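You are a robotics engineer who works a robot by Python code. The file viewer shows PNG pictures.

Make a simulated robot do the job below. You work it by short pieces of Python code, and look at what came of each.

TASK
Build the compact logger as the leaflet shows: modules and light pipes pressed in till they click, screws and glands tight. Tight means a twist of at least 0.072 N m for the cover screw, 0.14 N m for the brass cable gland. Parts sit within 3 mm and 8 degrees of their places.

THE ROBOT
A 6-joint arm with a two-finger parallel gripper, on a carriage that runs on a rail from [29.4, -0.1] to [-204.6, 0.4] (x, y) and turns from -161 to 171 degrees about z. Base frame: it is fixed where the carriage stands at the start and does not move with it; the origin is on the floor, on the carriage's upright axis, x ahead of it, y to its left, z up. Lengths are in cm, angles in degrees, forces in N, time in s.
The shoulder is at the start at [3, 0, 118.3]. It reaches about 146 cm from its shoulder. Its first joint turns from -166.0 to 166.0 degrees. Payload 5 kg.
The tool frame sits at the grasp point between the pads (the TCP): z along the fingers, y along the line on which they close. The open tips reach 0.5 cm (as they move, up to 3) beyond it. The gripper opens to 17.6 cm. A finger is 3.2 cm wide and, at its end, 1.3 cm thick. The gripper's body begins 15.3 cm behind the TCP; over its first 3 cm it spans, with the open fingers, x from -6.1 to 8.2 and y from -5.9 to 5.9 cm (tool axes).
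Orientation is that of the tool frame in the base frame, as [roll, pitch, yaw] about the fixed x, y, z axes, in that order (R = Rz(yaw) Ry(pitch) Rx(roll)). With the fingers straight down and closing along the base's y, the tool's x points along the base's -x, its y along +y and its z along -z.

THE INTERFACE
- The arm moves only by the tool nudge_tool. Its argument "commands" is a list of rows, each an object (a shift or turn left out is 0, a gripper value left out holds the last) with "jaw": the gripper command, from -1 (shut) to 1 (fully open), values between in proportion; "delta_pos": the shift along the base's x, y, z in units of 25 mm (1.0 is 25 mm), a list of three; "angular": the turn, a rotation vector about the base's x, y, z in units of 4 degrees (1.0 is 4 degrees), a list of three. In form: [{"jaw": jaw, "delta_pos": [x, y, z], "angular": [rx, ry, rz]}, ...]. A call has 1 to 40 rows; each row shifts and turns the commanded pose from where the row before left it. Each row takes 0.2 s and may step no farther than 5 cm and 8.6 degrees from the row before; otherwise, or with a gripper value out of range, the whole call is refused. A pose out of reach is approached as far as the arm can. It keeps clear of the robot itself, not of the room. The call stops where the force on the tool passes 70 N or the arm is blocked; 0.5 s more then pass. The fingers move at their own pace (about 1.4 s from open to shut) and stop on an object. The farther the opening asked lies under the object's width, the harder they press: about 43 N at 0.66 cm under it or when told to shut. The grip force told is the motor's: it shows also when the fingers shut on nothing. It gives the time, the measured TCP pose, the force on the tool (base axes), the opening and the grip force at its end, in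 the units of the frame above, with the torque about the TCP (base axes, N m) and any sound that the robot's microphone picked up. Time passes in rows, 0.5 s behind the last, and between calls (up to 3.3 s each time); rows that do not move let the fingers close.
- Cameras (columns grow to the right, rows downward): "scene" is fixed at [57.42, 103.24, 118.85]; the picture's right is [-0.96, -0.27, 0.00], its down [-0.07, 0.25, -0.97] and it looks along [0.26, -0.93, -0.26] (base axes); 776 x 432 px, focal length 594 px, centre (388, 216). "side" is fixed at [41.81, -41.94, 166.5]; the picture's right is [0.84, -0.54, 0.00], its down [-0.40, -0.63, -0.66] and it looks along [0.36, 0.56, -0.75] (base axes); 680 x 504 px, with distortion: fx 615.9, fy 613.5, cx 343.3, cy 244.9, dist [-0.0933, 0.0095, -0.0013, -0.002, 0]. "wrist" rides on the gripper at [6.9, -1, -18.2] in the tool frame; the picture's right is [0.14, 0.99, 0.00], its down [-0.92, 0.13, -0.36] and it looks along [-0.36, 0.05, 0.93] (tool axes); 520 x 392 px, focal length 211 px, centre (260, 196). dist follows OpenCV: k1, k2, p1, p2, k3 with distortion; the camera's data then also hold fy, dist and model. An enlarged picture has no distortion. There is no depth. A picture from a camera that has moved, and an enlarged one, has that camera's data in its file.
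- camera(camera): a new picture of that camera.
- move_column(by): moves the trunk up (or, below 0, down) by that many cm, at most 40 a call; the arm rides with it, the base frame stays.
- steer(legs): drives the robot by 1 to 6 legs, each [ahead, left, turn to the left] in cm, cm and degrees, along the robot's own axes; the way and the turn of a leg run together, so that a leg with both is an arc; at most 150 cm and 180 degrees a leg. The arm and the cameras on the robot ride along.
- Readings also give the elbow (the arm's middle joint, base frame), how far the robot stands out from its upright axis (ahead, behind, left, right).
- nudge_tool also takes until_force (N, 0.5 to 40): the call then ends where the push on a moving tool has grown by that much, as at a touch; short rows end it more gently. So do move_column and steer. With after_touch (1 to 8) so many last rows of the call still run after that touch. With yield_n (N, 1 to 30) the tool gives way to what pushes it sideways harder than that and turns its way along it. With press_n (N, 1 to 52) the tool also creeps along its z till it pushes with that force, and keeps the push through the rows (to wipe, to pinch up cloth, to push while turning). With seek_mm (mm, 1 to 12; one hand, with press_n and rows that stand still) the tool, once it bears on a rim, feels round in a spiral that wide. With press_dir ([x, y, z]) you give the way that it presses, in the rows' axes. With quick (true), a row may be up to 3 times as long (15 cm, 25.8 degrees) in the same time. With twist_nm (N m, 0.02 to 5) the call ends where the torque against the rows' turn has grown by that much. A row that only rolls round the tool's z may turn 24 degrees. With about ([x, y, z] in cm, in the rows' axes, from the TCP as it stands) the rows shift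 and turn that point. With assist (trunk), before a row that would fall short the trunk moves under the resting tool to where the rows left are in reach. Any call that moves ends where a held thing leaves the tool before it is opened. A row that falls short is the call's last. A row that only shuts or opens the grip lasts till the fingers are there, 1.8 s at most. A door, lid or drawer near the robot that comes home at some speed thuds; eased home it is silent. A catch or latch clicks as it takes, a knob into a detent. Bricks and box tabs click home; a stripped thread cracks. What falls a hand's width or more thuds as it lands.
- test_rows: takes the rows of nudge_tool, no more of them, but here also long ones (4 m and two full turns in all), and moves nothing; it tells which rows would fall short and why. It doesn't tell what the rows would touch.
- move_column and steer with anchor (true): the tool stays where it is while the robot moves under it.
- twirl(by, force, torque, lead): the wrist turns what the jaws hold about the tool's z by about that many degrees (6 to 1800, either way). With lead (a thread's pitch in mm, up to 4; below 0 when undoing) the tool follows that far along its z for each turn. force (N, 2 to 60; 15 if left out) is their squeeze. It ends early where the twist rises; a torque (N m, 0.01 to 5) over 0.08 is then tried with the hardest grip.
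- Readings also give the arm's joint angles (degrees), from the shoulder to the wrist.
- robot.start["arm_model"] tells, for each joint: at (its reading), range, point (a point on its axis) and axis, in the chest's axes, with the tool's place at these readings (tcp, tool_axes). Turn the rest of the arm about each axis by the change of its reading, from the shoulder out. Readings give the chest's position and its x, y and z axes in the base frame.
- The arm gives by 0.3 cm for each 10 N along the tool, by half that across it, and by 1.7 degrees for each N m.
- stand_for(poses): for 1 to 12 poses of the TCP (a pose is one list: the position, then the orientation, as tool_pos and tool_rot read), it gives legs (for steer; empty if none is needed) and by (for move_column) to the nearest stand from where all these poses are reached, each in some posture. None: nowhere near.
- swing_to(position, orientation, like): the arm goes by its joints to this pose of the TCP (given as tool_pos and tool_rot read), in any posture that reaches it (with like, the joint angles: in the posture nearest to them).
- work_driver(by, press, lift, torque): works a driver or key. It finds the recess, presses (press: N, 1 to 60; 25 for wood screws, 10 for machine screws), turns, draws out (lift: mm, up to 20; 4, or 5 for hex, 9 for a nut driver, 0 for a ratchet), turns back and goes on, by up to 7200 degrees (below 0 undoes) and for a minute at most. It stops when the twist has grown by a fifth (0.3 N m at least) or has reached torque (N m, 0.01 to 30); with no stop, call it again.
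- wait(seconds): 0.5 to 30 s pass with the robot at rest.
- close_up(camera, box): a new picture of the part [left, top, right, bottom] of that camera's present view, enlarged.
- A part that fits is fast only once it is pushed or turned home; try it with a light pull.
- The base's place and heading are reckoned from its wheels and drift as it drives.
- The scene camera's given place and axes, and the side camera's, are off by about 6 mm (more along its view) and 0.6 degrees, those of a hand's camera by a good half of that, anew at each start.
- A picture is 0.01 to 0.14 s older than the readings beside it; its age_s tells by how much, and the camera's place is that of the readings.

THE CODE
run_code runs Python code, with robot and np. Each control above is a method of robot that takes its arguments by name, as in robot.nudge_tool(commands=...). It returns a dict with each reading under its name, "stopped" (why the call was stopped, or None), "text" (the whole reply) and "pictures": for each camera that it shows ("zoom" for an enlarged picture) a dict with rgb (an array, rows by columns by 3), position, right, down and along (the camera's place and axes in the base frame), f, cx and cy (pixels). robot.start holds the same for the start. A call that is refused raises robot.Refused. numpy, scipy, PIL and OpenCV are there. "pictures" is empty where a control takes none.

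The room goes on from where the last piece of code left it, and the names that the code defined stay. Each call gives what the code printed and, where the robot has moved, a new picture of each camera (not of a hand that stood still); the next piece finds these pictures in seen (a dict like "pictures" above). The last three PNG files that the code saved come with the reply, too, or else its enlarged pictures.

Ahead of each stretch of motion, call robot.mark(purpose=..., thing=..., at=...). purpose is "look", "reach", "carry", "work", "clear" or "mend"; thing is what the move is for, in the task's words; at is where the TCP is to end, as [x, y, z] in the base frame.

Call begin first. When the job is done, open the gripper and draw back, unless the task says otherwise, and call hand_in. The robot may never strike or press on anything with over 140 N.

Request:
begin()

```text
The code runs in /workdir/runs/start0.
t: 0.0
tool_pos: [51.17, 37.53, 114.04]
tool_rot: [180.0, 0.0, -180.0]
ft_force: [0.2, -0.6, 0.0]
moment: [0.02, 0.0, 0.02]
grip_width: 17.59
grip_force: 0.1
joint angles: [-37.9, 18.9, 0.0, 117.5, 0.0, 43.6, 37.9]
elbow: [22.79, 15.63, 178.45]
trunk travel left (down, up): [-15.0, 20.0]
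robot x, y, heading: [0.08, 0.13, 0.1]
stands out: [58.4, 227.6, 49.5, 24.7]
chest position: [-0.01, -0.06, 118.28]
chest axes: [[1.0, 0.0, 0.0], [0.0, 1.0, 0.0], [0.0, 0.0, 1.0]]
at 0 s; pictures: scene, wrist, side
```

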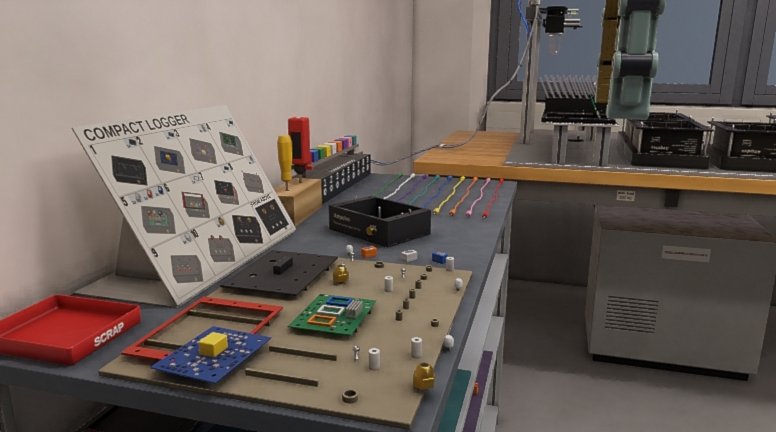

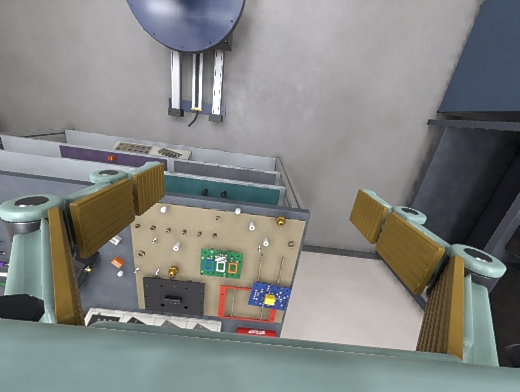

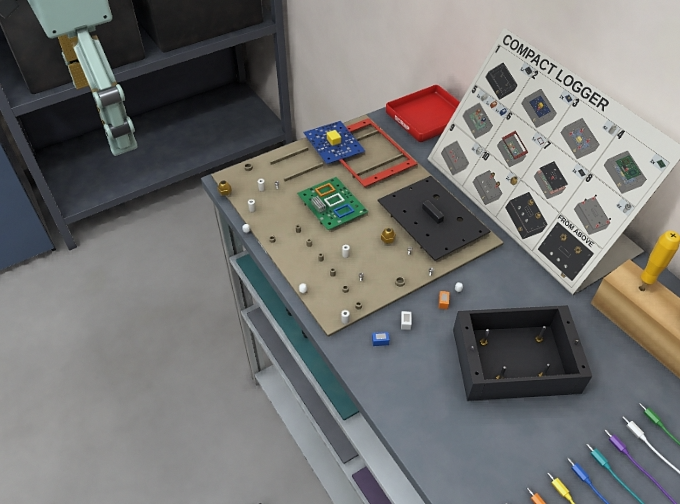

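```python
print(robot.start.keys())
print(robot.start['arm_model'])
for k,v in robot.start['pictures'].items():
    print(k,{a:b for a,b in v.items() if a!='rgb'})
r=robot.close_up(camera='side',box=[420,20,680,300])
r=robot.close_up(camera='scene',box=[60,95,310,315])
```

```text
dict_keys(['stopped', 'text', 't', 'tool_pos', 'tool_rot', 'ft_force', 'moment', 'grip_width', 'grip_force', 'joint angles', 'elbow', 'trunk travel left (down, up)', 'robot x, y, heading', 'stands out', 'chest position', 'chest axes', 'pictures', 'arm_model'])
{'at': [-37.94, 18.91, 0.0, 117.49, -0.01, 43.59, 37.94], 'range': [[-164.0, 164.0], [-84.0, 118.0], [0.0, 0.0], [2.0, 147.0], [-164.0, 164.0], [-115.0, 115.0], [-172.0, 172.0]], 'point': [[3.0, 0.0, -17.8], [3.0, 0.0, 0.0], [7.98, 3.88, 18.44], [22.96, 15.56, 59.99], [33.72, 23.95, 52.2], [51.12, 37.51, 29.03], [51.12, 37.51, 22.03]], 'axis': [[0.0, 0.0, -1.0], [-0.6148, 0.7887, 0.0], [0.0, 0.0, 0.0], [-0.6148, 0.7887, 0.0], [0.5438, 0.4239, -0.7242], [-0.6148, 0.7887, -0.0001], [0.0, 0.0, -1.0]], 'slides': [False, False, False, False, False, False, False], 'tcp': [51.12, 37.51, -4.27], 'tool_axes': [[-1.0, 0.0, 0.0], [0.0, 1.0, 0.0], [0.0, 0.0, -1.0]]}
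scene {'position': array([ 57.42, 103.24, 118.85]), 'right': array([-0.9623, -0.2721,  0.    ]), 'down': array([-0.0706,  0.2495, -0.9658]), 'along': array([ 0.2628, -0.9293, -0.2593]), 'f': 593.5, 'cx': 388.0, 'cy': 216.0, 'age_s': 0.054}
wrist {'position': array([ 44.14,  36.71, 132.33]), 'right': array([-1.393e-01,  9.902e-01,  3.000e-04]), 'down': array([0.9238, 0.1298, 0.3602]), 'along': array([ 0.3568,  0.0504, -0.9328]), 'f': 211.2, 'cx': 260.0, 'cy': 196.0, 'age_s': 0.038}
side {'position': array([ 41.81, -41.94, 166.5 ]), 'right': array([ 0.8443, -0.5358,  0.    ]), 'down': array([-0.4002, -0.6306, -0.6649]), 'along': array([ 0.3563,  0.5614, -0.7469]), 'f': 615.9, 'cx': 343.3, 'cy': 244.9, 'fy': 613.5, 'dist': array([-0.0933,  0.0095, -0.0013, -0.002 ,  0.    ]), 'model': 'radial', 'age_s': 0.065}
at 0 s; pictures: 002_zoom.png, 003_zoom.png
```

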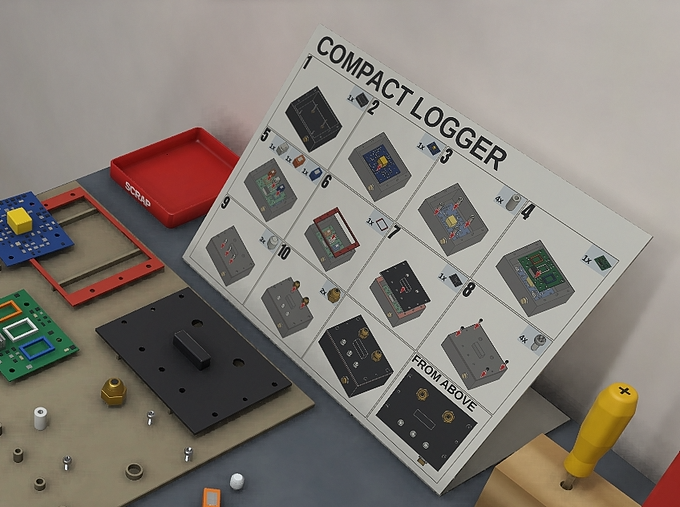

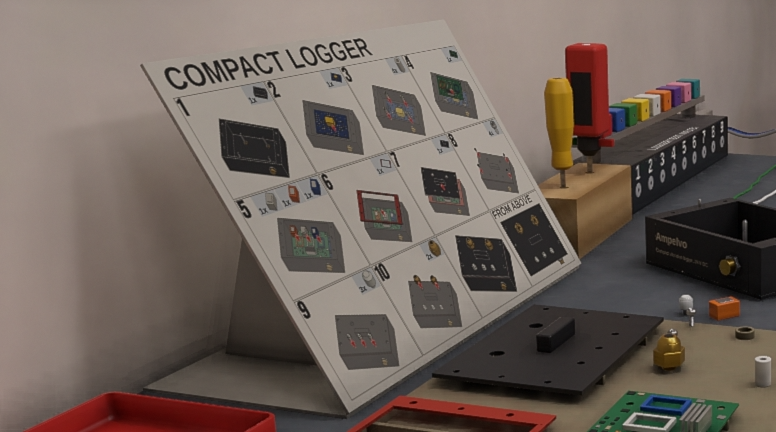

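```python
r=robot.close_up(camera='side',box=[465,40,580,130])
r=robot.close_up(camera='side',box=[555,100,670,200])
r=robot.close_up(camera='side',box=[445,85,560,175])
```

```text
at 0 s; pictures: 004_zoom.png, 005_zoom.png, 006_zoom.png
```

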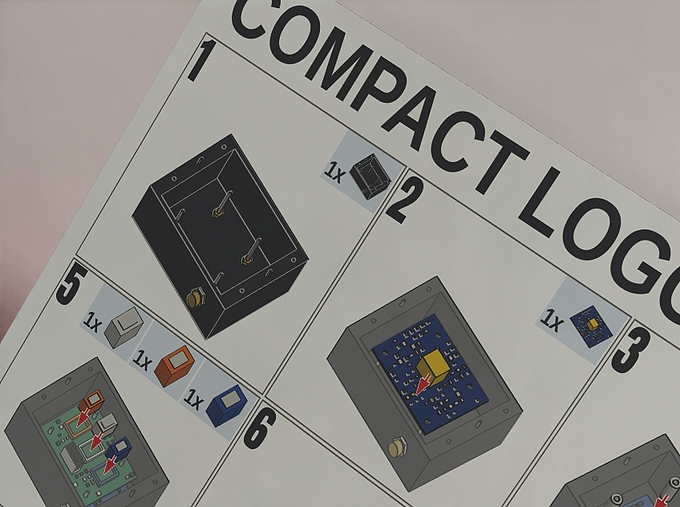

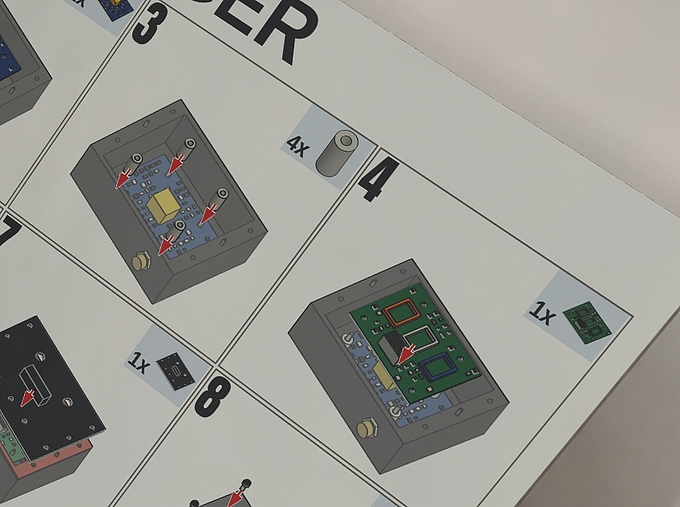

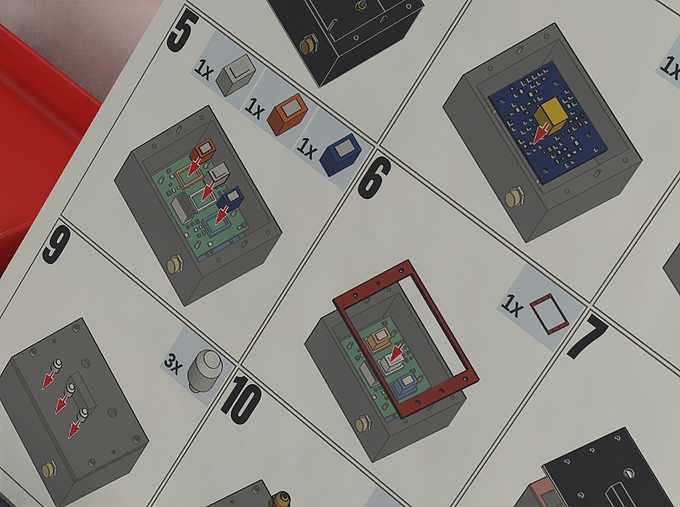

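```python
r=robot.close_up(camera='side',box=[425,130,540,220])
r=robot.close_up(camera='side',box=[525,150,640,240])
r=robot.close_up(camera='side',box=[495,190,610,290])
```

```text
at 0 s; pictures: 007_zoom.png, 008_zoom.png, 009_zoom.png
```

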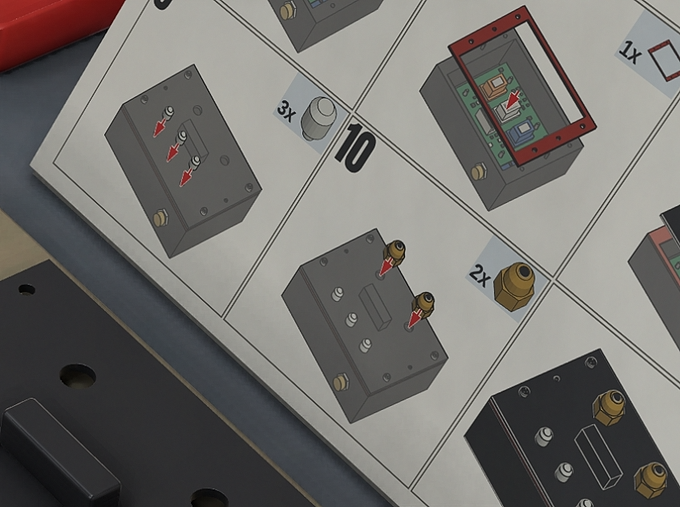

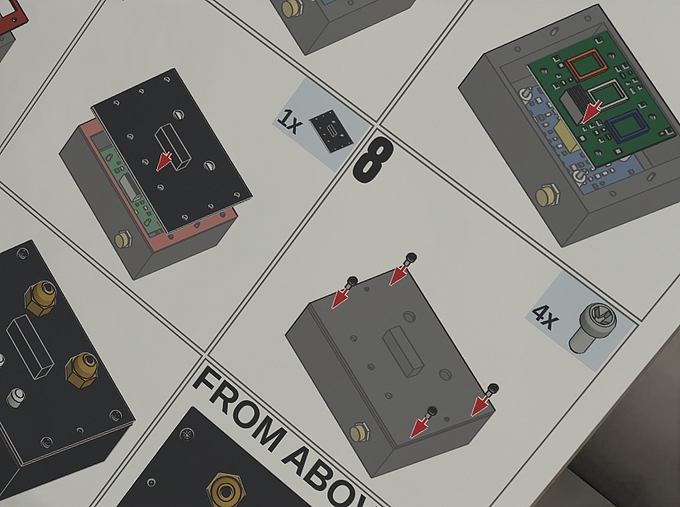

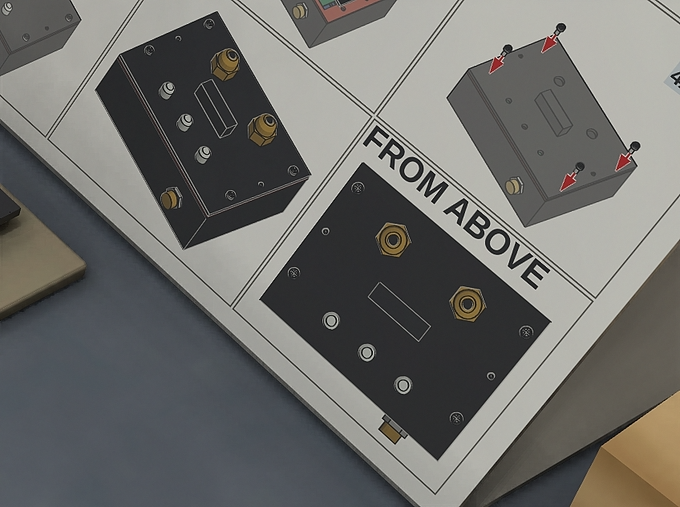

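```python
r=robot.close_up(camera='side',box=[200,110,430,280])
r=robot.close_up(camera='side',box=[280,180,510,360])
r=robot.close_up(camera='side',box=[440,285,610,415])
```

```text
at 0 s; pictures: 010_zoom.png, 011_zoom.png, 012_zoom.png
```

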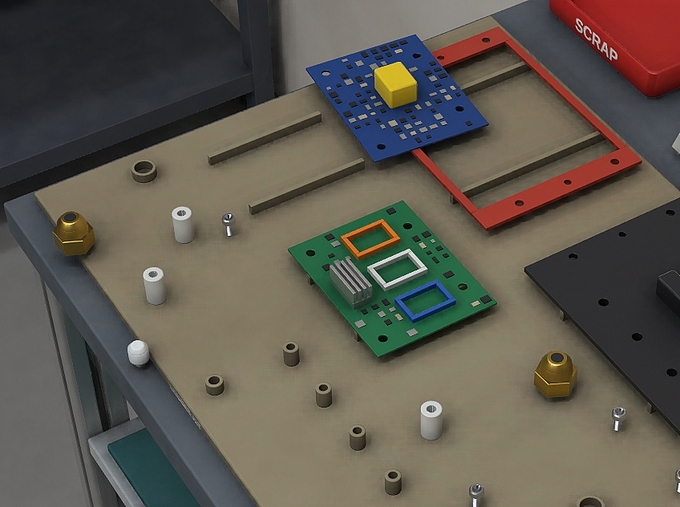

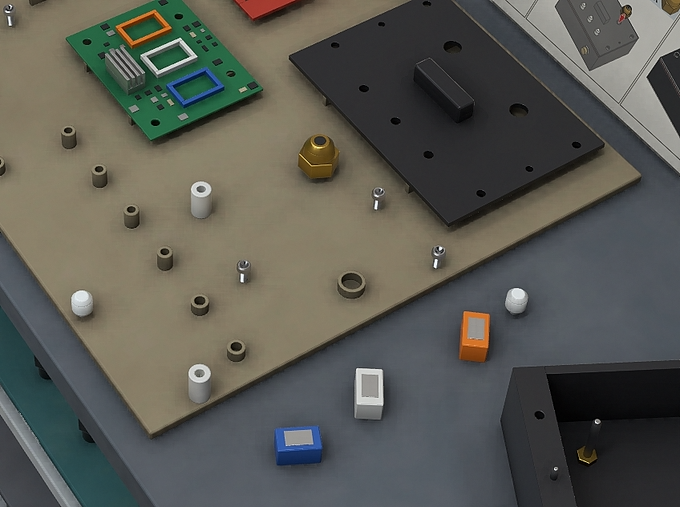

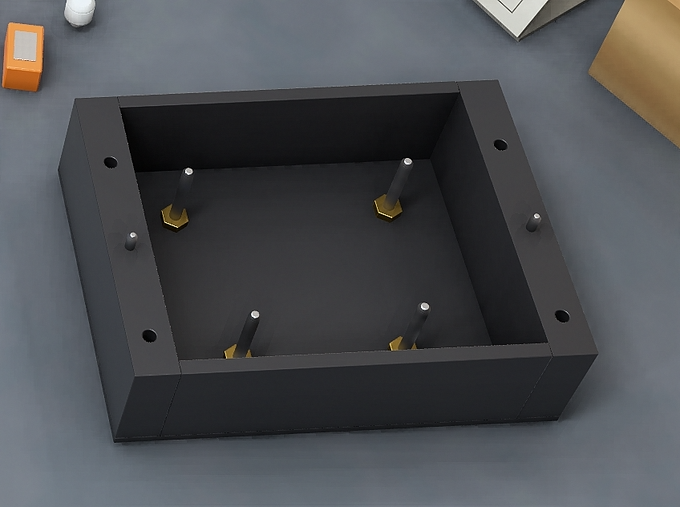

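```python
r=robot.close_up(camera='scene',box=[90,270,330,410])
r=robot.close_up(camera='scene',box=[280,235,490,425])
r=robot.close_up(camera='scene',box=[260,105,480,280])
```

```text
at 0 s; pictures: 013_zoom.png, 014_zoom.png, 015_zoom.png
```

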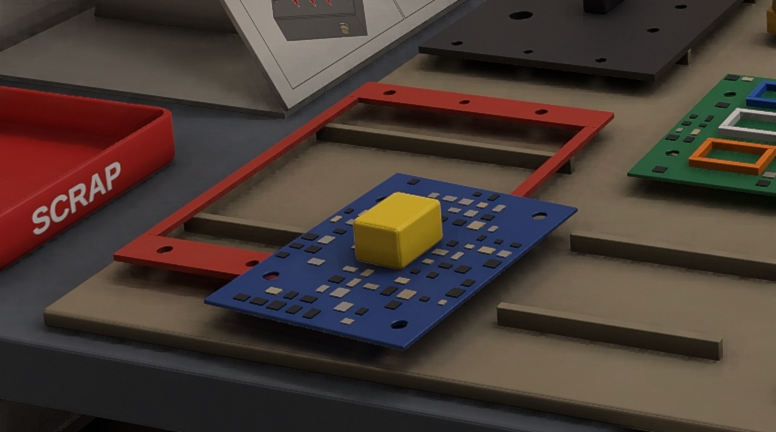

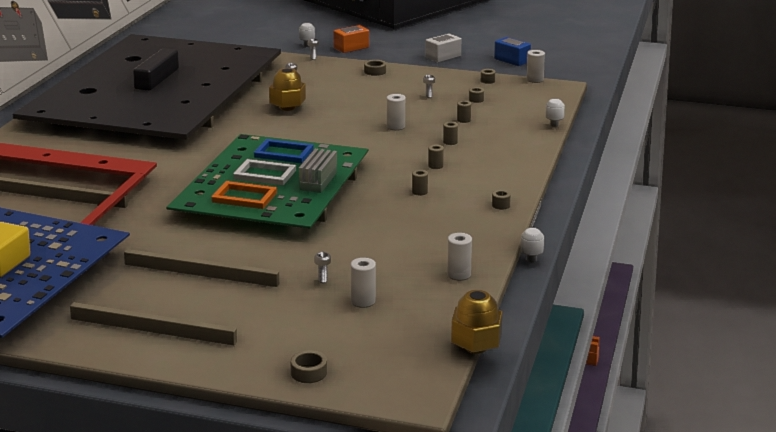

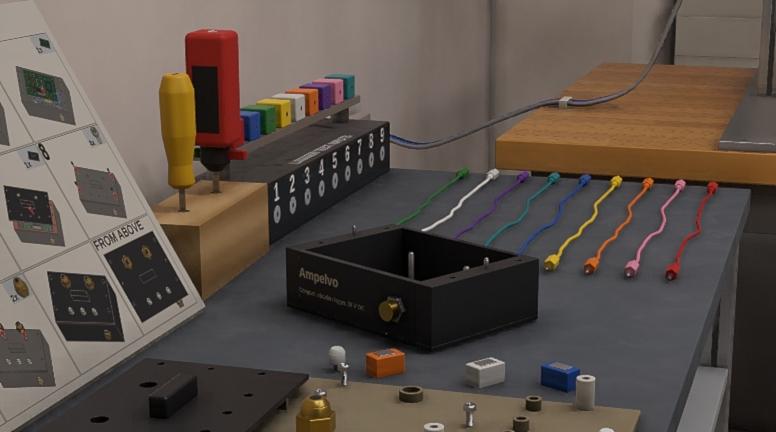

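```python
import cv2, json, os
from PIL import Image
from scipy.spatial.transform import Rotation as Rot
from scipy.optimize import least_squares
print(r.keys()); print(r['text'])
z=r['pictures']['zoom']; print({a:b for a,b in z.items() if a!='rgb'}, z['rgb'].shape)
print(os.listdir('.'))
Z={}
def zoom(cam,box,name=None):
    r=robot.close_up(camera=cam,box=[int(b) for b in box])
    z=r['pictures']['zoom']; z['cam']=cam
    if name: Z[name]=z
    return z
z=zoom('wrist',[125,195,310,335],'w0'); print({a:b for a,b in z.items() if a!='rgb'})
z=zoom('wrist',[0,195,185,335],'w1')
```

```text
dict_keys(['stopped', 'text', '2.47 times; it has an f, cx and cy of its own', 'pictures'])
2.47 times; it has an f, cx and cy of its own
{'position': array([ 57.42, 103.24, 118.85]), 'right': array([-0.9623, -0.2721,  0.    ]), 'down': array([-0.0706,  0.2495, -0.9658]), 'along': array([ 0.2628, -0.9293, -0.2593]), 'f': 1465.0, 'cx': 432.4, 'cy': 274.0, 'age_s': 0.054} (432, 776, 3)
['now.json', '.link', '.new', '.mark', '.shown', 'printed.txt', 'pics']
{'position': array([ 44.14,  36.71, 132.33]), 'right': array([-1.393e-01,  9.902e-01,  3.000e-04]), 'down': array([0.9238, 0.1298, 0.3602]), 'along': array([ 0.3568,  0.0504, -0.9328]), 'f': 591.3, 'cx': 379.0, 'cy': 2.8, 'age_s': 0.038, 'cam': 'wrist'}
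at 0 s; pictures: 016_zoom.png, 017_zoom.png
```

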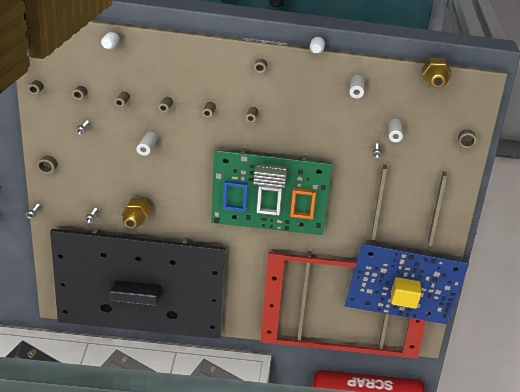

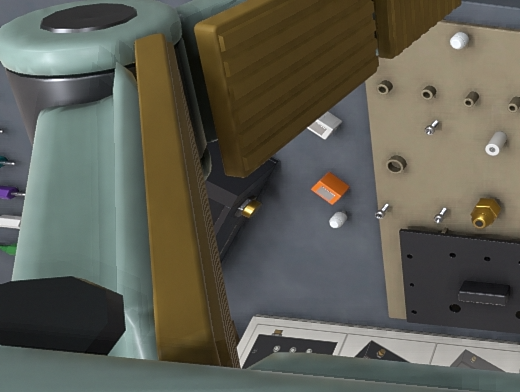

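```python
src = r'''
import numpy as np, cv2, pickle, os
from PIL import Image, ImageDraw
from scipy.spatial.transform import Rotation as Rot
from scipy.optimize import least_squares
SZ={'wrist':(520,392),'side':(680,504),'scene':(776,432)}
F0={'wrist':211.2,'side':615.9,'scene':593.5}
def zoom(cam,box):
    r=robot.close_up(camera=cam,box=[int(round(b)) for b in box])
    z=r['pictures']['zoom']; z['cam']=cam
    return z
def mosaic(cam,box,k=6.0):
    W,H=SZ[cam]; tw,th=int(W/k)+1,int(H/k)+1
    l,t,r_,b=box
    nx=max(1,int(np.ceil((r_-l-tw)/(tw*0.85)))+1); ny=max(1,int(np.ceil((b-t-th)/(th*0.85)))+1)
    xs=np.linspace(l,r_-tw,nx) if nx>1 else [(l+r_-tw)/2]
    ys=np.linspace(t,b-th,ny) if ny>1 else [(t+b-th)/2]
    zs=[]
    for y in ys:
        for x in xs:
            x=min(max(0,x),W-tw); y=min(max(0,y),H-th)
            zs.append(zoom(cam,[x,y,x+tw,y+th]))
    f=F0[cam]*k
    u0=min(-z['cx']/z['f'] for z in zs); u1=max((z['rgb'].shape[1]-z['cx'])/z['f'] for z in zs)
    v0=min(-z['cy']/z['f'] for z in zs); v1=max((z['rgb'].shape[0]-z['cy'])/z['f'] for z in zs)
    cx,cy=-u0*f,-v0*f; w,h=int((u1-u0)*f),int((v1-v0)*f)
    acc=np.zeros((h,w,3),np.float32); wt=np.zeros((h,w),np.float32)
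    for z in zs:
        s=f/z['f']
        # pixel centres at +0.5
        M=np.array([[s,0,cx-s*z['cx']+0.5*s-0.5],[0,s,cy-s*z['cy']+0.5*s-0.5]])
        hh,ww=z['rgb'].shape[:2]
        m=np.minimum.outer(np.minimum(np.arange(hh)+1,hh-np.arange(hh)),np.minimum(np.arange(ww)+1,ww-np.arange(ww))).astype(np.float32)**2
        a=cv2.warpAffine(z['rgb'].astype(np.float32),M,(w,h),flags=cv2.INTER_CUBIC,borderMode=cv2.BORDER_REPLICATE)
        m=cv2.warpAffine(m,M,(w,h),flags=cv2.INTER_LINEAR)
        acc+=a*m[...,None]; wt+=m
    img=np.clip(acc/np.maximum(wt,1e-6)[...,None],0,255).astype(np.uint8)
    o={a:zs[0][a] for a in ('position','right','down','along')}
    o.update(rgb=img,f=f,cx=cx,cy=cy,cam=cam)
    return o
def Rc(z): return np.array([z['right'],z['down'],z['along']]).T
def proj(z,P):
    P=np.asarray(P,float); q=(P-z['position'])@Rc(z)
    return np.stack([z['cx']+z['f']*q[...,0]/q[...,2], z['cy']+z['f']*q[...,1]/q[...,2]],-1)
def ray(z,uv):
    uv=np.asarray(uv,float)
    d=np.stack([(uv[...,0]-z['cx'])/z['f'],(uv[...,1]-z['cy'])/z['f'],np.ones(uv.shape[:-1])],-1)@Rc(z).T
    return d/np.linalg.norm(d,axis=-1,keepdims=True)
def onz(z,uv,h):
    d=ray(z,uv); t=(h-z['position'][2])/d[...,2]
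    return z['position']+d*t[...,None] if d.ndim>1 else z['position']+d*t
def tri(obs):
    A=np.zeros((3,3));b=np.zeros(3)
    for z,uv in obs:
        d=ray(z,uv); M=np.eye(3)-np.outer(d,d); A+=M;b+=M@z['position']
    P=np.linalg.solve(A,b)
    return P,[float(np.linalg.norm(np.cross(P-z['position'],ray(z,uv)))) for z,uv in obs]
def show(z,name,box=None,s=1.0,gain=1.0,gamma=1.0,pts=None,lines=None,step=None):
    img=z['rgb'] if isinstance(z,dict) else z
    H,W=img.shape[:2]
    if box is None: box=[0,0,W,H]
    l,t,r_,b=[int(round(v)) for v in box]; l=max(l,0);t=max(t,0);r_=min(r_,W);b=min(b,H)
    c=img[t:b,l:r_].astype(np.float32)/255
    c=np.clip((c*gain)**gamma,0,1)
    c=cv2.resize((c*255).astype(np.uint8),None,fx=s,fy=s,interpolation=cv2.INTER_CUBIC if s>=1 else cv2.INTER_AREA)
    im=Image.fromarray(c); d=ImageDraw.Draw(im)
    if step is None:
        step=[v for v in (5,10,20,50,100,200,500) if v*s>=45][0]
    for x in range((l//step+1)*step,r_,step):
        d.line([((x-l)*s,0),((x-l)*s,6)],fill=(255,255,0)); d.text(((x-l)*s-8,7),str(x),fill=(255,255,0))
    for y in range((t//step+1)*step,b,step):
        d.line([(0,(y-t)*s),(6,(y-t)*s)],fill=(255,255,0)); d.text((8,(y-t)*s-5),str(y),fill=(255,255,0))
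    if pts is not None:
        for p in np.asarray(pts).reshape(-1,2):
            x,y=(p[0]-l)*s,(p[1]-t)*s
            d.line([(x-4,y),(x+4,y)],fill=(255,0,255)); d.line([(x,y-4),(x,y+4)],fill=(255,0,255))
    if lines is not None:
        for L in lines:
            d.line([((p[0]-l)*s,(p[1]-t)*s) for p in L],fill=(0,255,255))
    if name: im.save(name+'.png')
    return im
'''
open('lib1.py','w').write(src); exec(src)
M={}
M['side0']=mosaic('side',[195,105,680,420])
M['scene0']=mosaic('scene',[90,105,490,430])
M['wrist0']=mosaic('wrist',[80,195,310,335])
for k in M: print(k,M[k]['rgb'].shape,M[k]['cx'],M[k]['cy'])
show(M['side0'],'a',s=0.45); show(M['scene0'],'b',s=0.5); show(M['wrist0'],'c',s=0.9)
```

```text
side0 (1984, 3012, 3) 905.1798245368163 879.2240401061632
scene0 (1950, 2406, 3) 1791.4506833712985 666.0651765375853
wrist0 (840, 1383, 3) 1081.7979907510762 5.961154520810077
at 0 s; pictures: a.png, b.png, c.png
```

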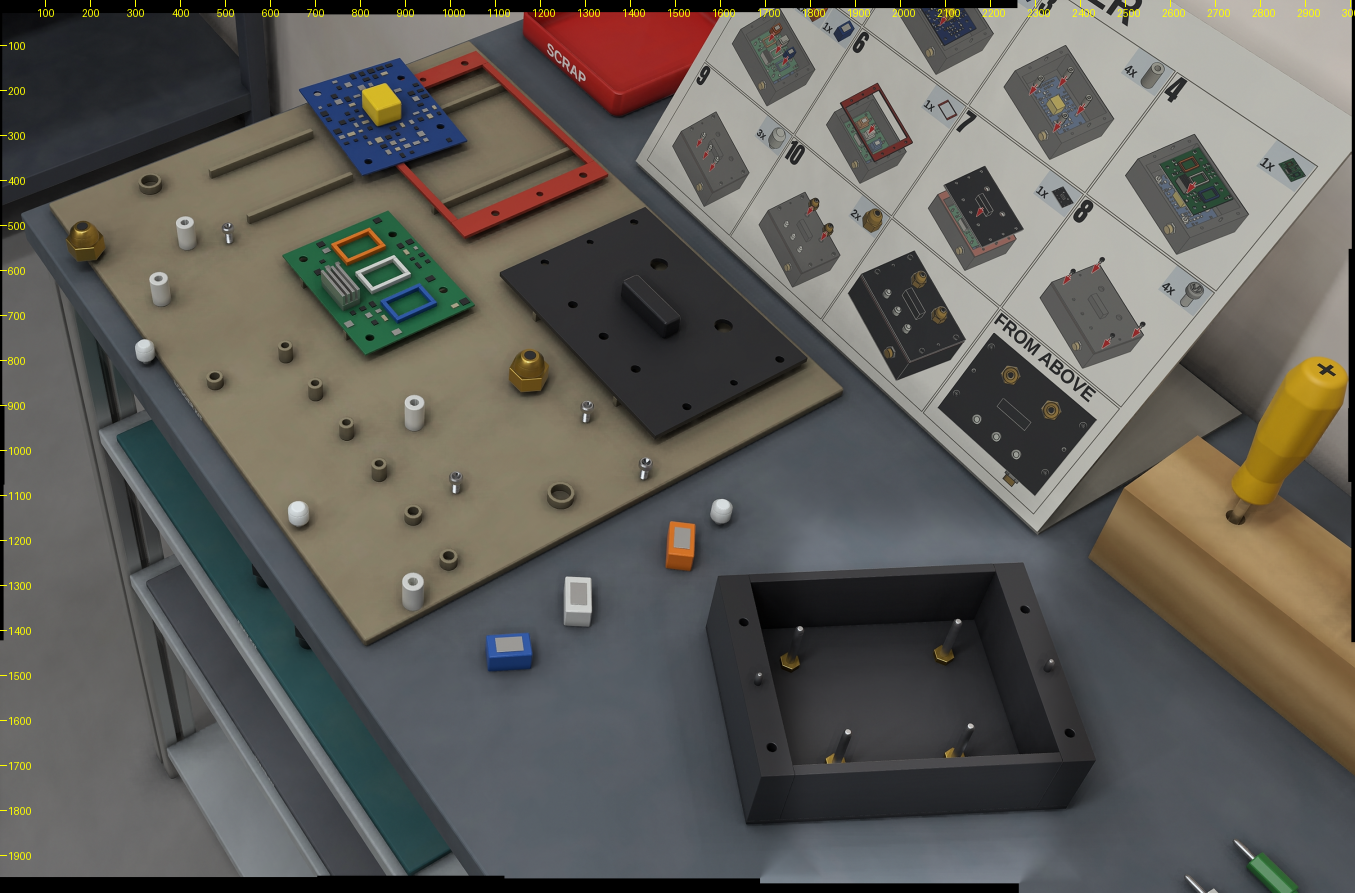

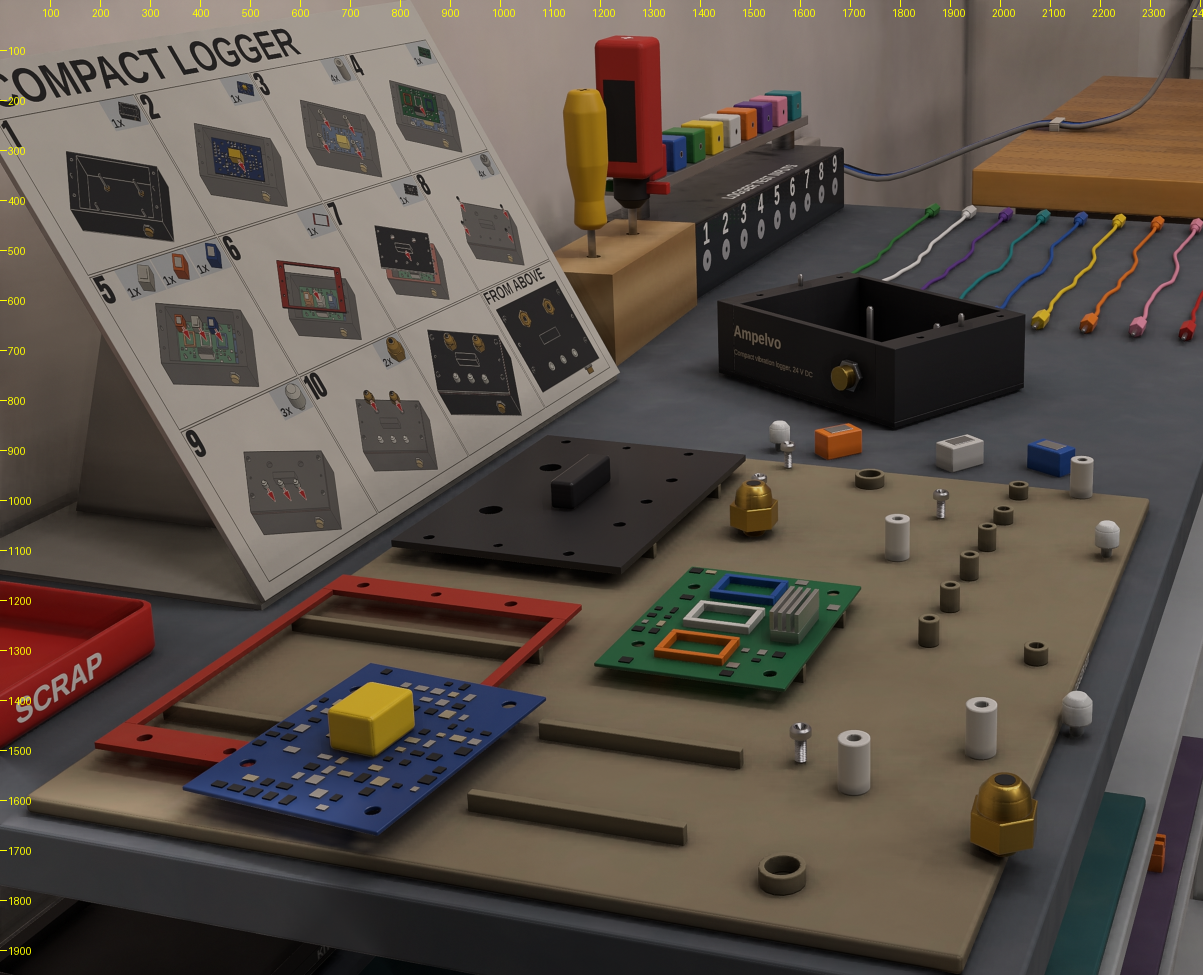

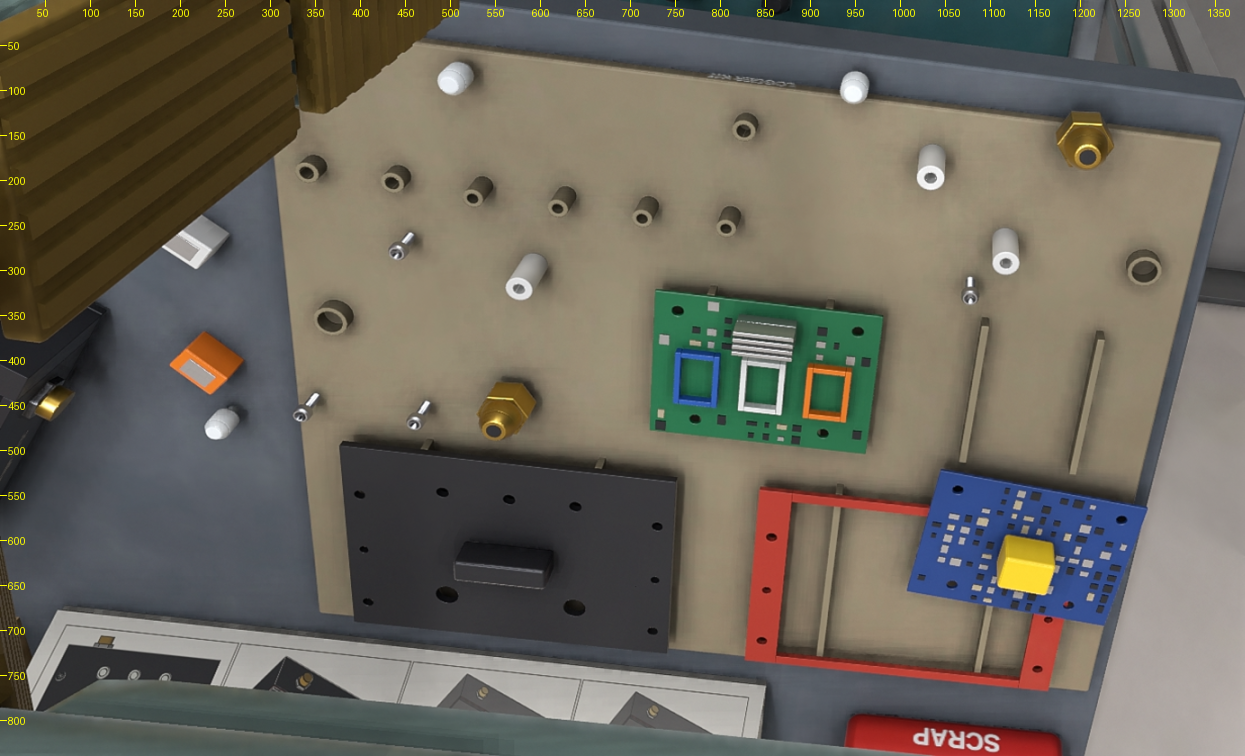

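```python
S,C,W0=M['side0'],M['scene0'],M['wrist0']
rough={
'cov_h1':((1210,582),(1137,1106),(730,585)),
'cov_h2':((1407,493),(858,1075),(725,701)),
'cov_h3':((1525,903),(1377,907),(400,549)),
'cov_h4':((1732,797),(1131,882),(409,668)),
'cov_g1':((1465,586),(981,1019),(638,675)),
'cov_g2':((1607,722),(1101,935),(496,660)),
'gr_h1':((690,565),(1540,1347),(953,367)),
'gr_h2':((822,750),(1667,1186),(753,344)),
'bl_h1':((725,206),(745,1620),(1246,577)),
'bl_h2':((815,358),(1018,1408),(1064,543)),
'gland1top':((185,507),(2007,1558),(1208,174)),
'gland2top':((1177,790),(1510,968),(549,478)),
'sp1top':((410,492),(1708,1476),(1117,292)),
'sp2top':((352,615),(1963,1408),(1034,197)),
'sp3top':((920,890),(1795,1037),(576,320)),
'sp4top':((917,1290),(2164,920),None),
'pin1':((1777,1396),None,None),
'hs_h1':((1652,1382),(1841,675),None),
'hs_h2':((1713,1660),(2004,630),None),
'hs_h3':((2277,1353),(1520,591),None),
'yel_top':((2945,825),(1168,182),None),
}
for k,v in rough.items():
    obs=[(z,uv) for z,uv in zip((S,C,W0),v) if uv is not None]
    if len(obs)>1:
        P,e=tri(obs); print(k,P.round(2),np.round(e,2))
```

```text
cov_h1 [96.43 25.98 83.86] [0.19 0.55 0.54]
cov_h2 [104.44  26.    83.83] [0.21 0.57 0.54]
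cov_h3 [96.42  9.71 83.83] [0.18 0.61 0.54]
cov_h4 [104.47   9.71  83.84] [0.18 0.65 0.59]
cov_g1 [103.29  21.45  83.83] [0.2  0.59 0.58]
cov_g2 [103.26  14.22  83.83] [0.16 0.59 0.56]
gr_h1 [82.23 35.65 83.65] [0.5  0.38 0.77]
gr_h2 [82.01 26.44 83.61] [0.15 0.51 0.55]
bl_h1 [92.58 51.2  83.84] [0.6  0.47 0.86]
bl_h2 [91.32 42.16 83.98] [0.22 0.52 0.56]
gland1top [69.36 45.24 85.53] [0.26 0.51 0.61]
gland2top [89.27 17.77 85.51] [0.15 0.5  0.49]
sp1top [76.04 42.51 84.89] [0.2  0.45 0.56]
sp2top [71.83 38.3  84.92] [0.19 0.45 0.58]
sp3top [80.85 18.89 84.88] [0.08 0.49 0.52]
sp4top [73.3   6.71 85.05] [0.27 0.27]
hs_h1 [86.67 -7.26 87.67] [0.33 0.33]
hs_h2 [ 82.67 -14.27  87.77] [0.33 0.33]
hs_h3 [100.85 -15.14  87.68] [0.37 0.37]
yel_top [115.29 -17.56 101.65] [0.42 0.42]
at 0 s; pictures: none, as the robot has not moved
```

```python
src2 = r'''
def ortho(z,c,half,res=0.02,R=None):
    """plane through c (axes R columns, default base x,y). image right = +u, up = +v"""
    c=np.asarray(c,float); R=np.eye(3) if R is None else R
    hx,hy=(half,half) if np.isscalar(half) else half
    us=np.arange(-hx,hx+1e-9,res); vs=np.arange(hy,-hy-1e-9,-res)
    U,V=np.meshgrid(us,vs); P=c+U[...,None]*R[:,0]+V[...,None]*R[:,1]
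    uv=proj(z,P).astype(np.float32)-0.5
    return cv2.remap(z['rgb'],uv[...,0],uv[...,1],cv2.INTER_CUBIC)
def oshow(z,c,half,res=0.02,R=None,gain=1,gamma=1,name=None,pts=None,label=None,tick=1.0):
    img=ortho(z,c,half,res,R).astype(np.float32)/255
    im=Image.fromarray((np.clip((img*gain)**gamma,0,1)*255).astype(np.uint8)); d=ImageDraw.Draw(im)
    hx,hy=(half,half) if np.isscalar(half) else half
    o=c if R is None else (0,0)
    for x in np.arange(np.ceil((o[0]-hx)/tick)*tick,o[0]+hx,tick):
        u=(x-o[0]+hx)/res; d.line([(u,0),(u,6)],fill=(255,255,0)); d.text((u-8,7),'%g'%round(x,2),fill=(255,255,0))
    for y in np.arange(np.ceil((o[1]-hy)/tick)*tick,o[1]+hy,tick):
        v=(o[1]+hy-y)/res; d.line([(0,v),(6,v)],fill=(255,255,0)); d.text((8,v-5),'%g'%round(y,2),fill=(255,255,0))
    if pts is not None:
        RR=np.eye(3) if R is None else R
        for p in pts:
            q=(np.array([p[0],p[1],c[2] if len(p)<3 else p[2]])-c)@RR
            u=(q[0]+hx)/res; v=(hy-q[1])/res
            d.line([(u-4,v),(u+4,v)],fill=(255,0,255)); d.line([(u,v-4),(u,v+4)],fill=(255,0,255))
    if label: d.text((im.size[0]//2-20,im.size[1]-12),label,fill=(0,255,255))
    if name: im.save(name+'.png')
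    return im
def sheet(ims,name,cols=6):
    w=max(i.size[0] for i in ims); h=max(i.size[1] for i in ims)
    cols=min(cols,len(ims)); rows=(len(ims)+cols-1)//cols
    o=Image.new('RGB',(cols*(w+2),rows*(h+2)))
    for k,i in enumerate(ims): o.paste(i,((k%cols)*(w+2),(k//cols)*(h+2)))
    o.save(name+'.png')
from scipy.ndimage import map_coordinates, gaussian_filter
def circ(z,c,r,search=0.15,sign=0,arc=None,rtol=0.15,label='',R=None,fixr=False):
    """fit a level circle near c (3D), radius r. sign=+1: darker inside, -1: brighter inside, 0: any. returns centre, radius, image"""
    c=np.asarray(c,float); half=r*(1+rtol)+search+0.12; res=half/70
    RR=np.eye(3) if R is None else R
    img=ortho(z,c,half,res,R).astype(np.float32)
    g=gaussian_filter(np.sqrt(img+4),(1.0,1.0,0))
    gy,gx=np.gradient(g,axis=(0,1))
    th=np.linspace(0,2*np.pi,72,endpoint=False) if arc is None else np.radians(np.linspace(arc[0],arc[1],60))
    ct,st=np.cos(th),np.sin(th)
    def resp(u,v,ct,st):
        X=(u+half)/res; Y=(half-v)/res
        d=np.stack([map_coordinates(gx[...,k],[Y,X],order=1,mode='nearest')*ct-map_coordinates(gy[...,k],[Y,X],order=1,mode='nearest')*st for k in range(3)],-1)
        return np.linalg.norm(d,axis=-1) if sign==0 else np.maximum(sign*d.sum(-1),0)
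    s=np.arange(-search,search+1e-9,max(res*1.2,search/14)); rs=np.array([r]) if fixr else r*np.linspace(1-rtol,1+rtol,7)
    A,B,Q=np.meshgrid(s,s,rs,indexing='ij')
    sc=np.sqrt(resp(A[...,None]+Q[...,None]*ct,B[...,None]+Q[...,None]*st,ct,st)).mean(-1)
    i=np.unravel_index(sc.argmax(),sc.shape); p=np.array([A[i],B[i],Q[i]])
    for it in range(3):
        dr=np.linspace(-4*res,4*res,33)
        rr=p[2]+dr[:,None]
        e=resp(p[0]+rr*ct,p[1]+rr*st,ct,st); j=e.argmax(0); ok=(j>0)&(j<32)&(e.max(0)>0.15*np.median(e.max(0)))
        pu=p[0]+(p[2]+dr[j])*ct; pv=p[1]+(p[2]+dr[j])*st
        if ok.sum()<8: break
        f=lambda q:np.hypot(pu[ok]-q[0],pv[ok]-q[1])-(r if fixr else q[2])
        p=least_squares(f,p,loss='cauchy',f_scale=res*0.7).x
        if fixr: p[2]=r
    v=img/max(np.percentile(img,98),1); im=Image.fromarray((np.clip(v,0,1)**0.7*255).astype(np.uint8)); d=ImageDraw.Draw(im)
    for a in np.linspace(0,2*np.pi,24,endpoint=False):
        d.point(((p[0]+p[2]*np.cos(a)+half)/res,(half-p[1]-p[2]*np.sin(a))/res),fill=(255,0,255))
    d.text((2,0),label,fill=(0,255,255)); d.text((2,128),'%.3f'%p[2],fill=(0,255,255))
    return c+p[0]*RR[:,0]+p[1]*RR[:,1],p[2],im
'''
open('lib2.py','w').write(src2); exec(src2)
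oshow(S,[87,29,83.8],(21,26),0.045,gamma=0.7,name='a',tick=2)
oshow(S,[92,-14,87.7],(12,11),0.025,gamma=0.6,name='b')
oshow(W0,[87,29,83.8],(21,26),0.045,gamma=0.7,name='c',tick=2)
```

```text
at 0 s; pictures: a.png, b.png, c.png
```

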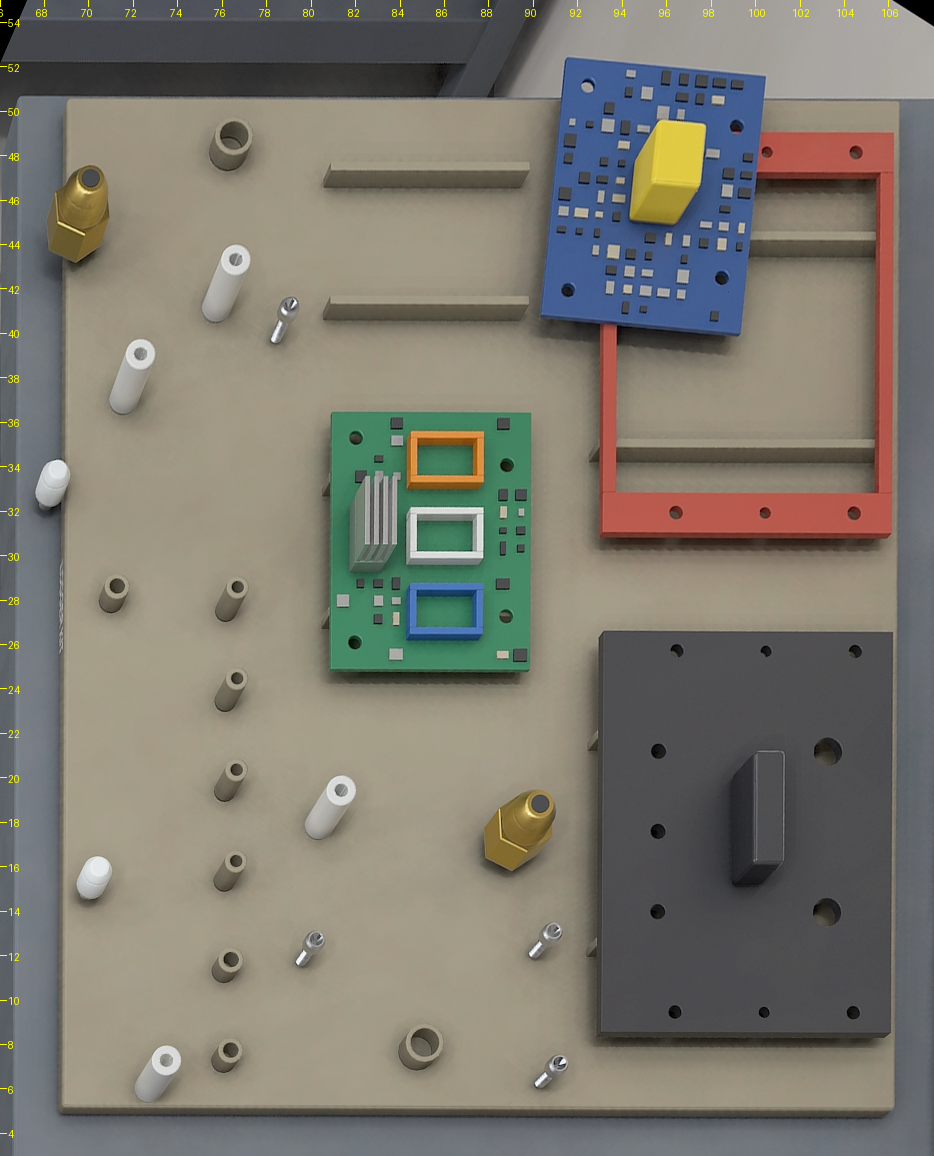

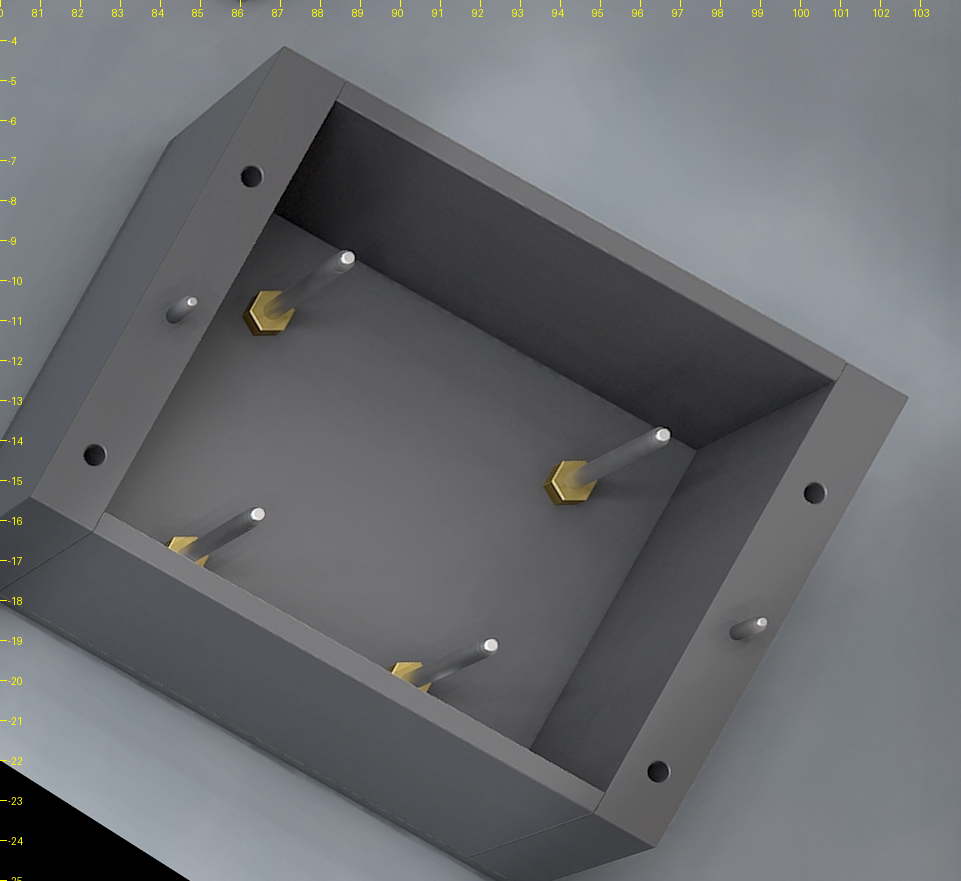

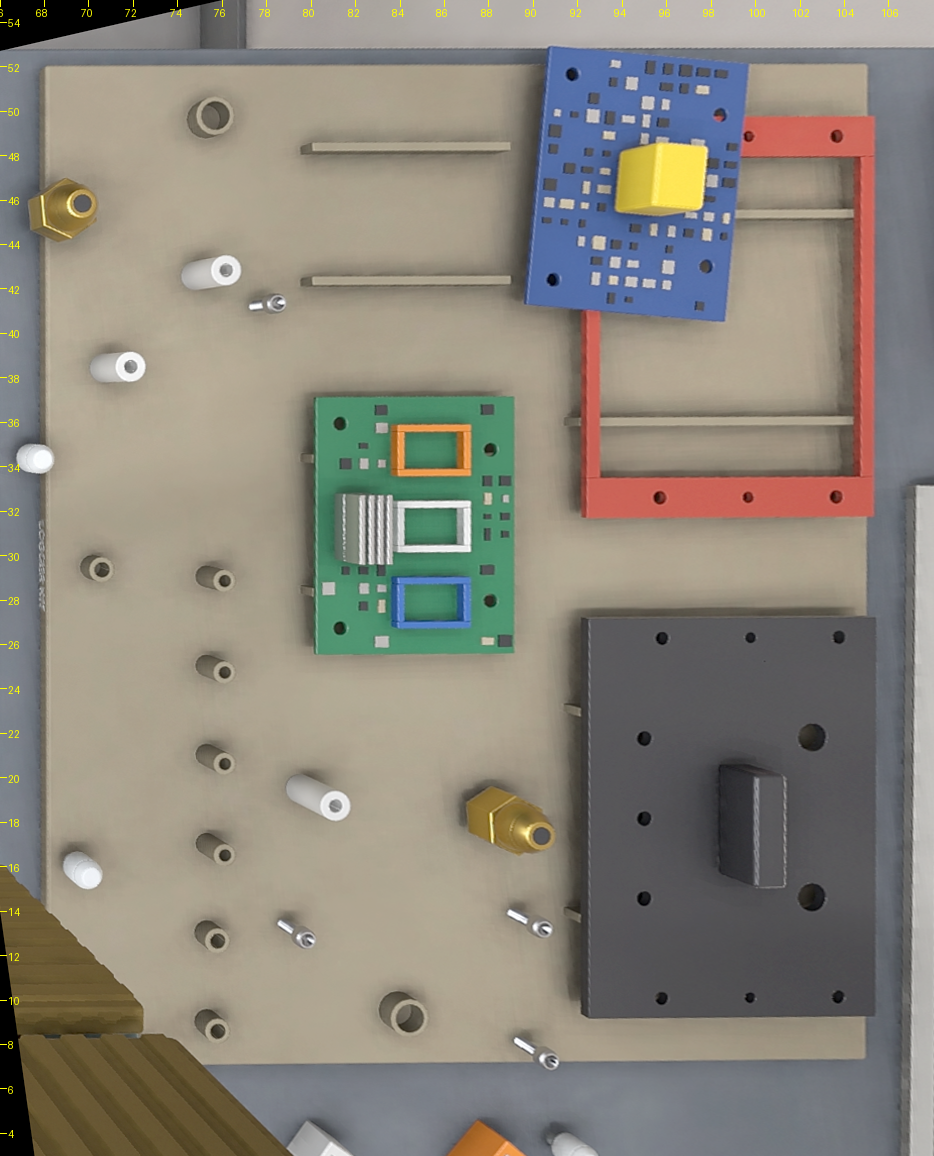

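```python
ims=[show(C,None,[1080,40,1420,620],1.4,gamma=0.8)]
ims.append(show(C,None,[1500,1380,2240,1800],1.3,gamma=0.8))
sheet(ims,'a',2)
show(C,'b',[1420,520,2260,1140],1.5,gamma=0.7)
print(onz(C,(1265,462),88.0),onz(C,(1182,512),88.0), tri([(C,(1182,512)),(S,(2745,1148))]))
for P in ([116,-27,110,180,0,180],[116,-27,110,180,0,90]):
    print(robot.stand_for(poses=[P,[68,34,86,180,0,180],[96,47,95,180,0,180],[91,-14,88,180,0,60]])['text'])
```

```text
[119.30175718 -33.40336223  88.        ] [118.48433287 -23.48808544  88.        ] (array([115.23086934, -17.53997657,  89.11524565]), [0.5021008895530835, 0.5021008895530915])
legs: [[29.03, -0.05, 0.0]]
by: 0.0
legs: [[29.03, -0.05, 0.0]]
by: 0.0
at 0 s; pictures: scene, wrist, side, a.png, b.png
```

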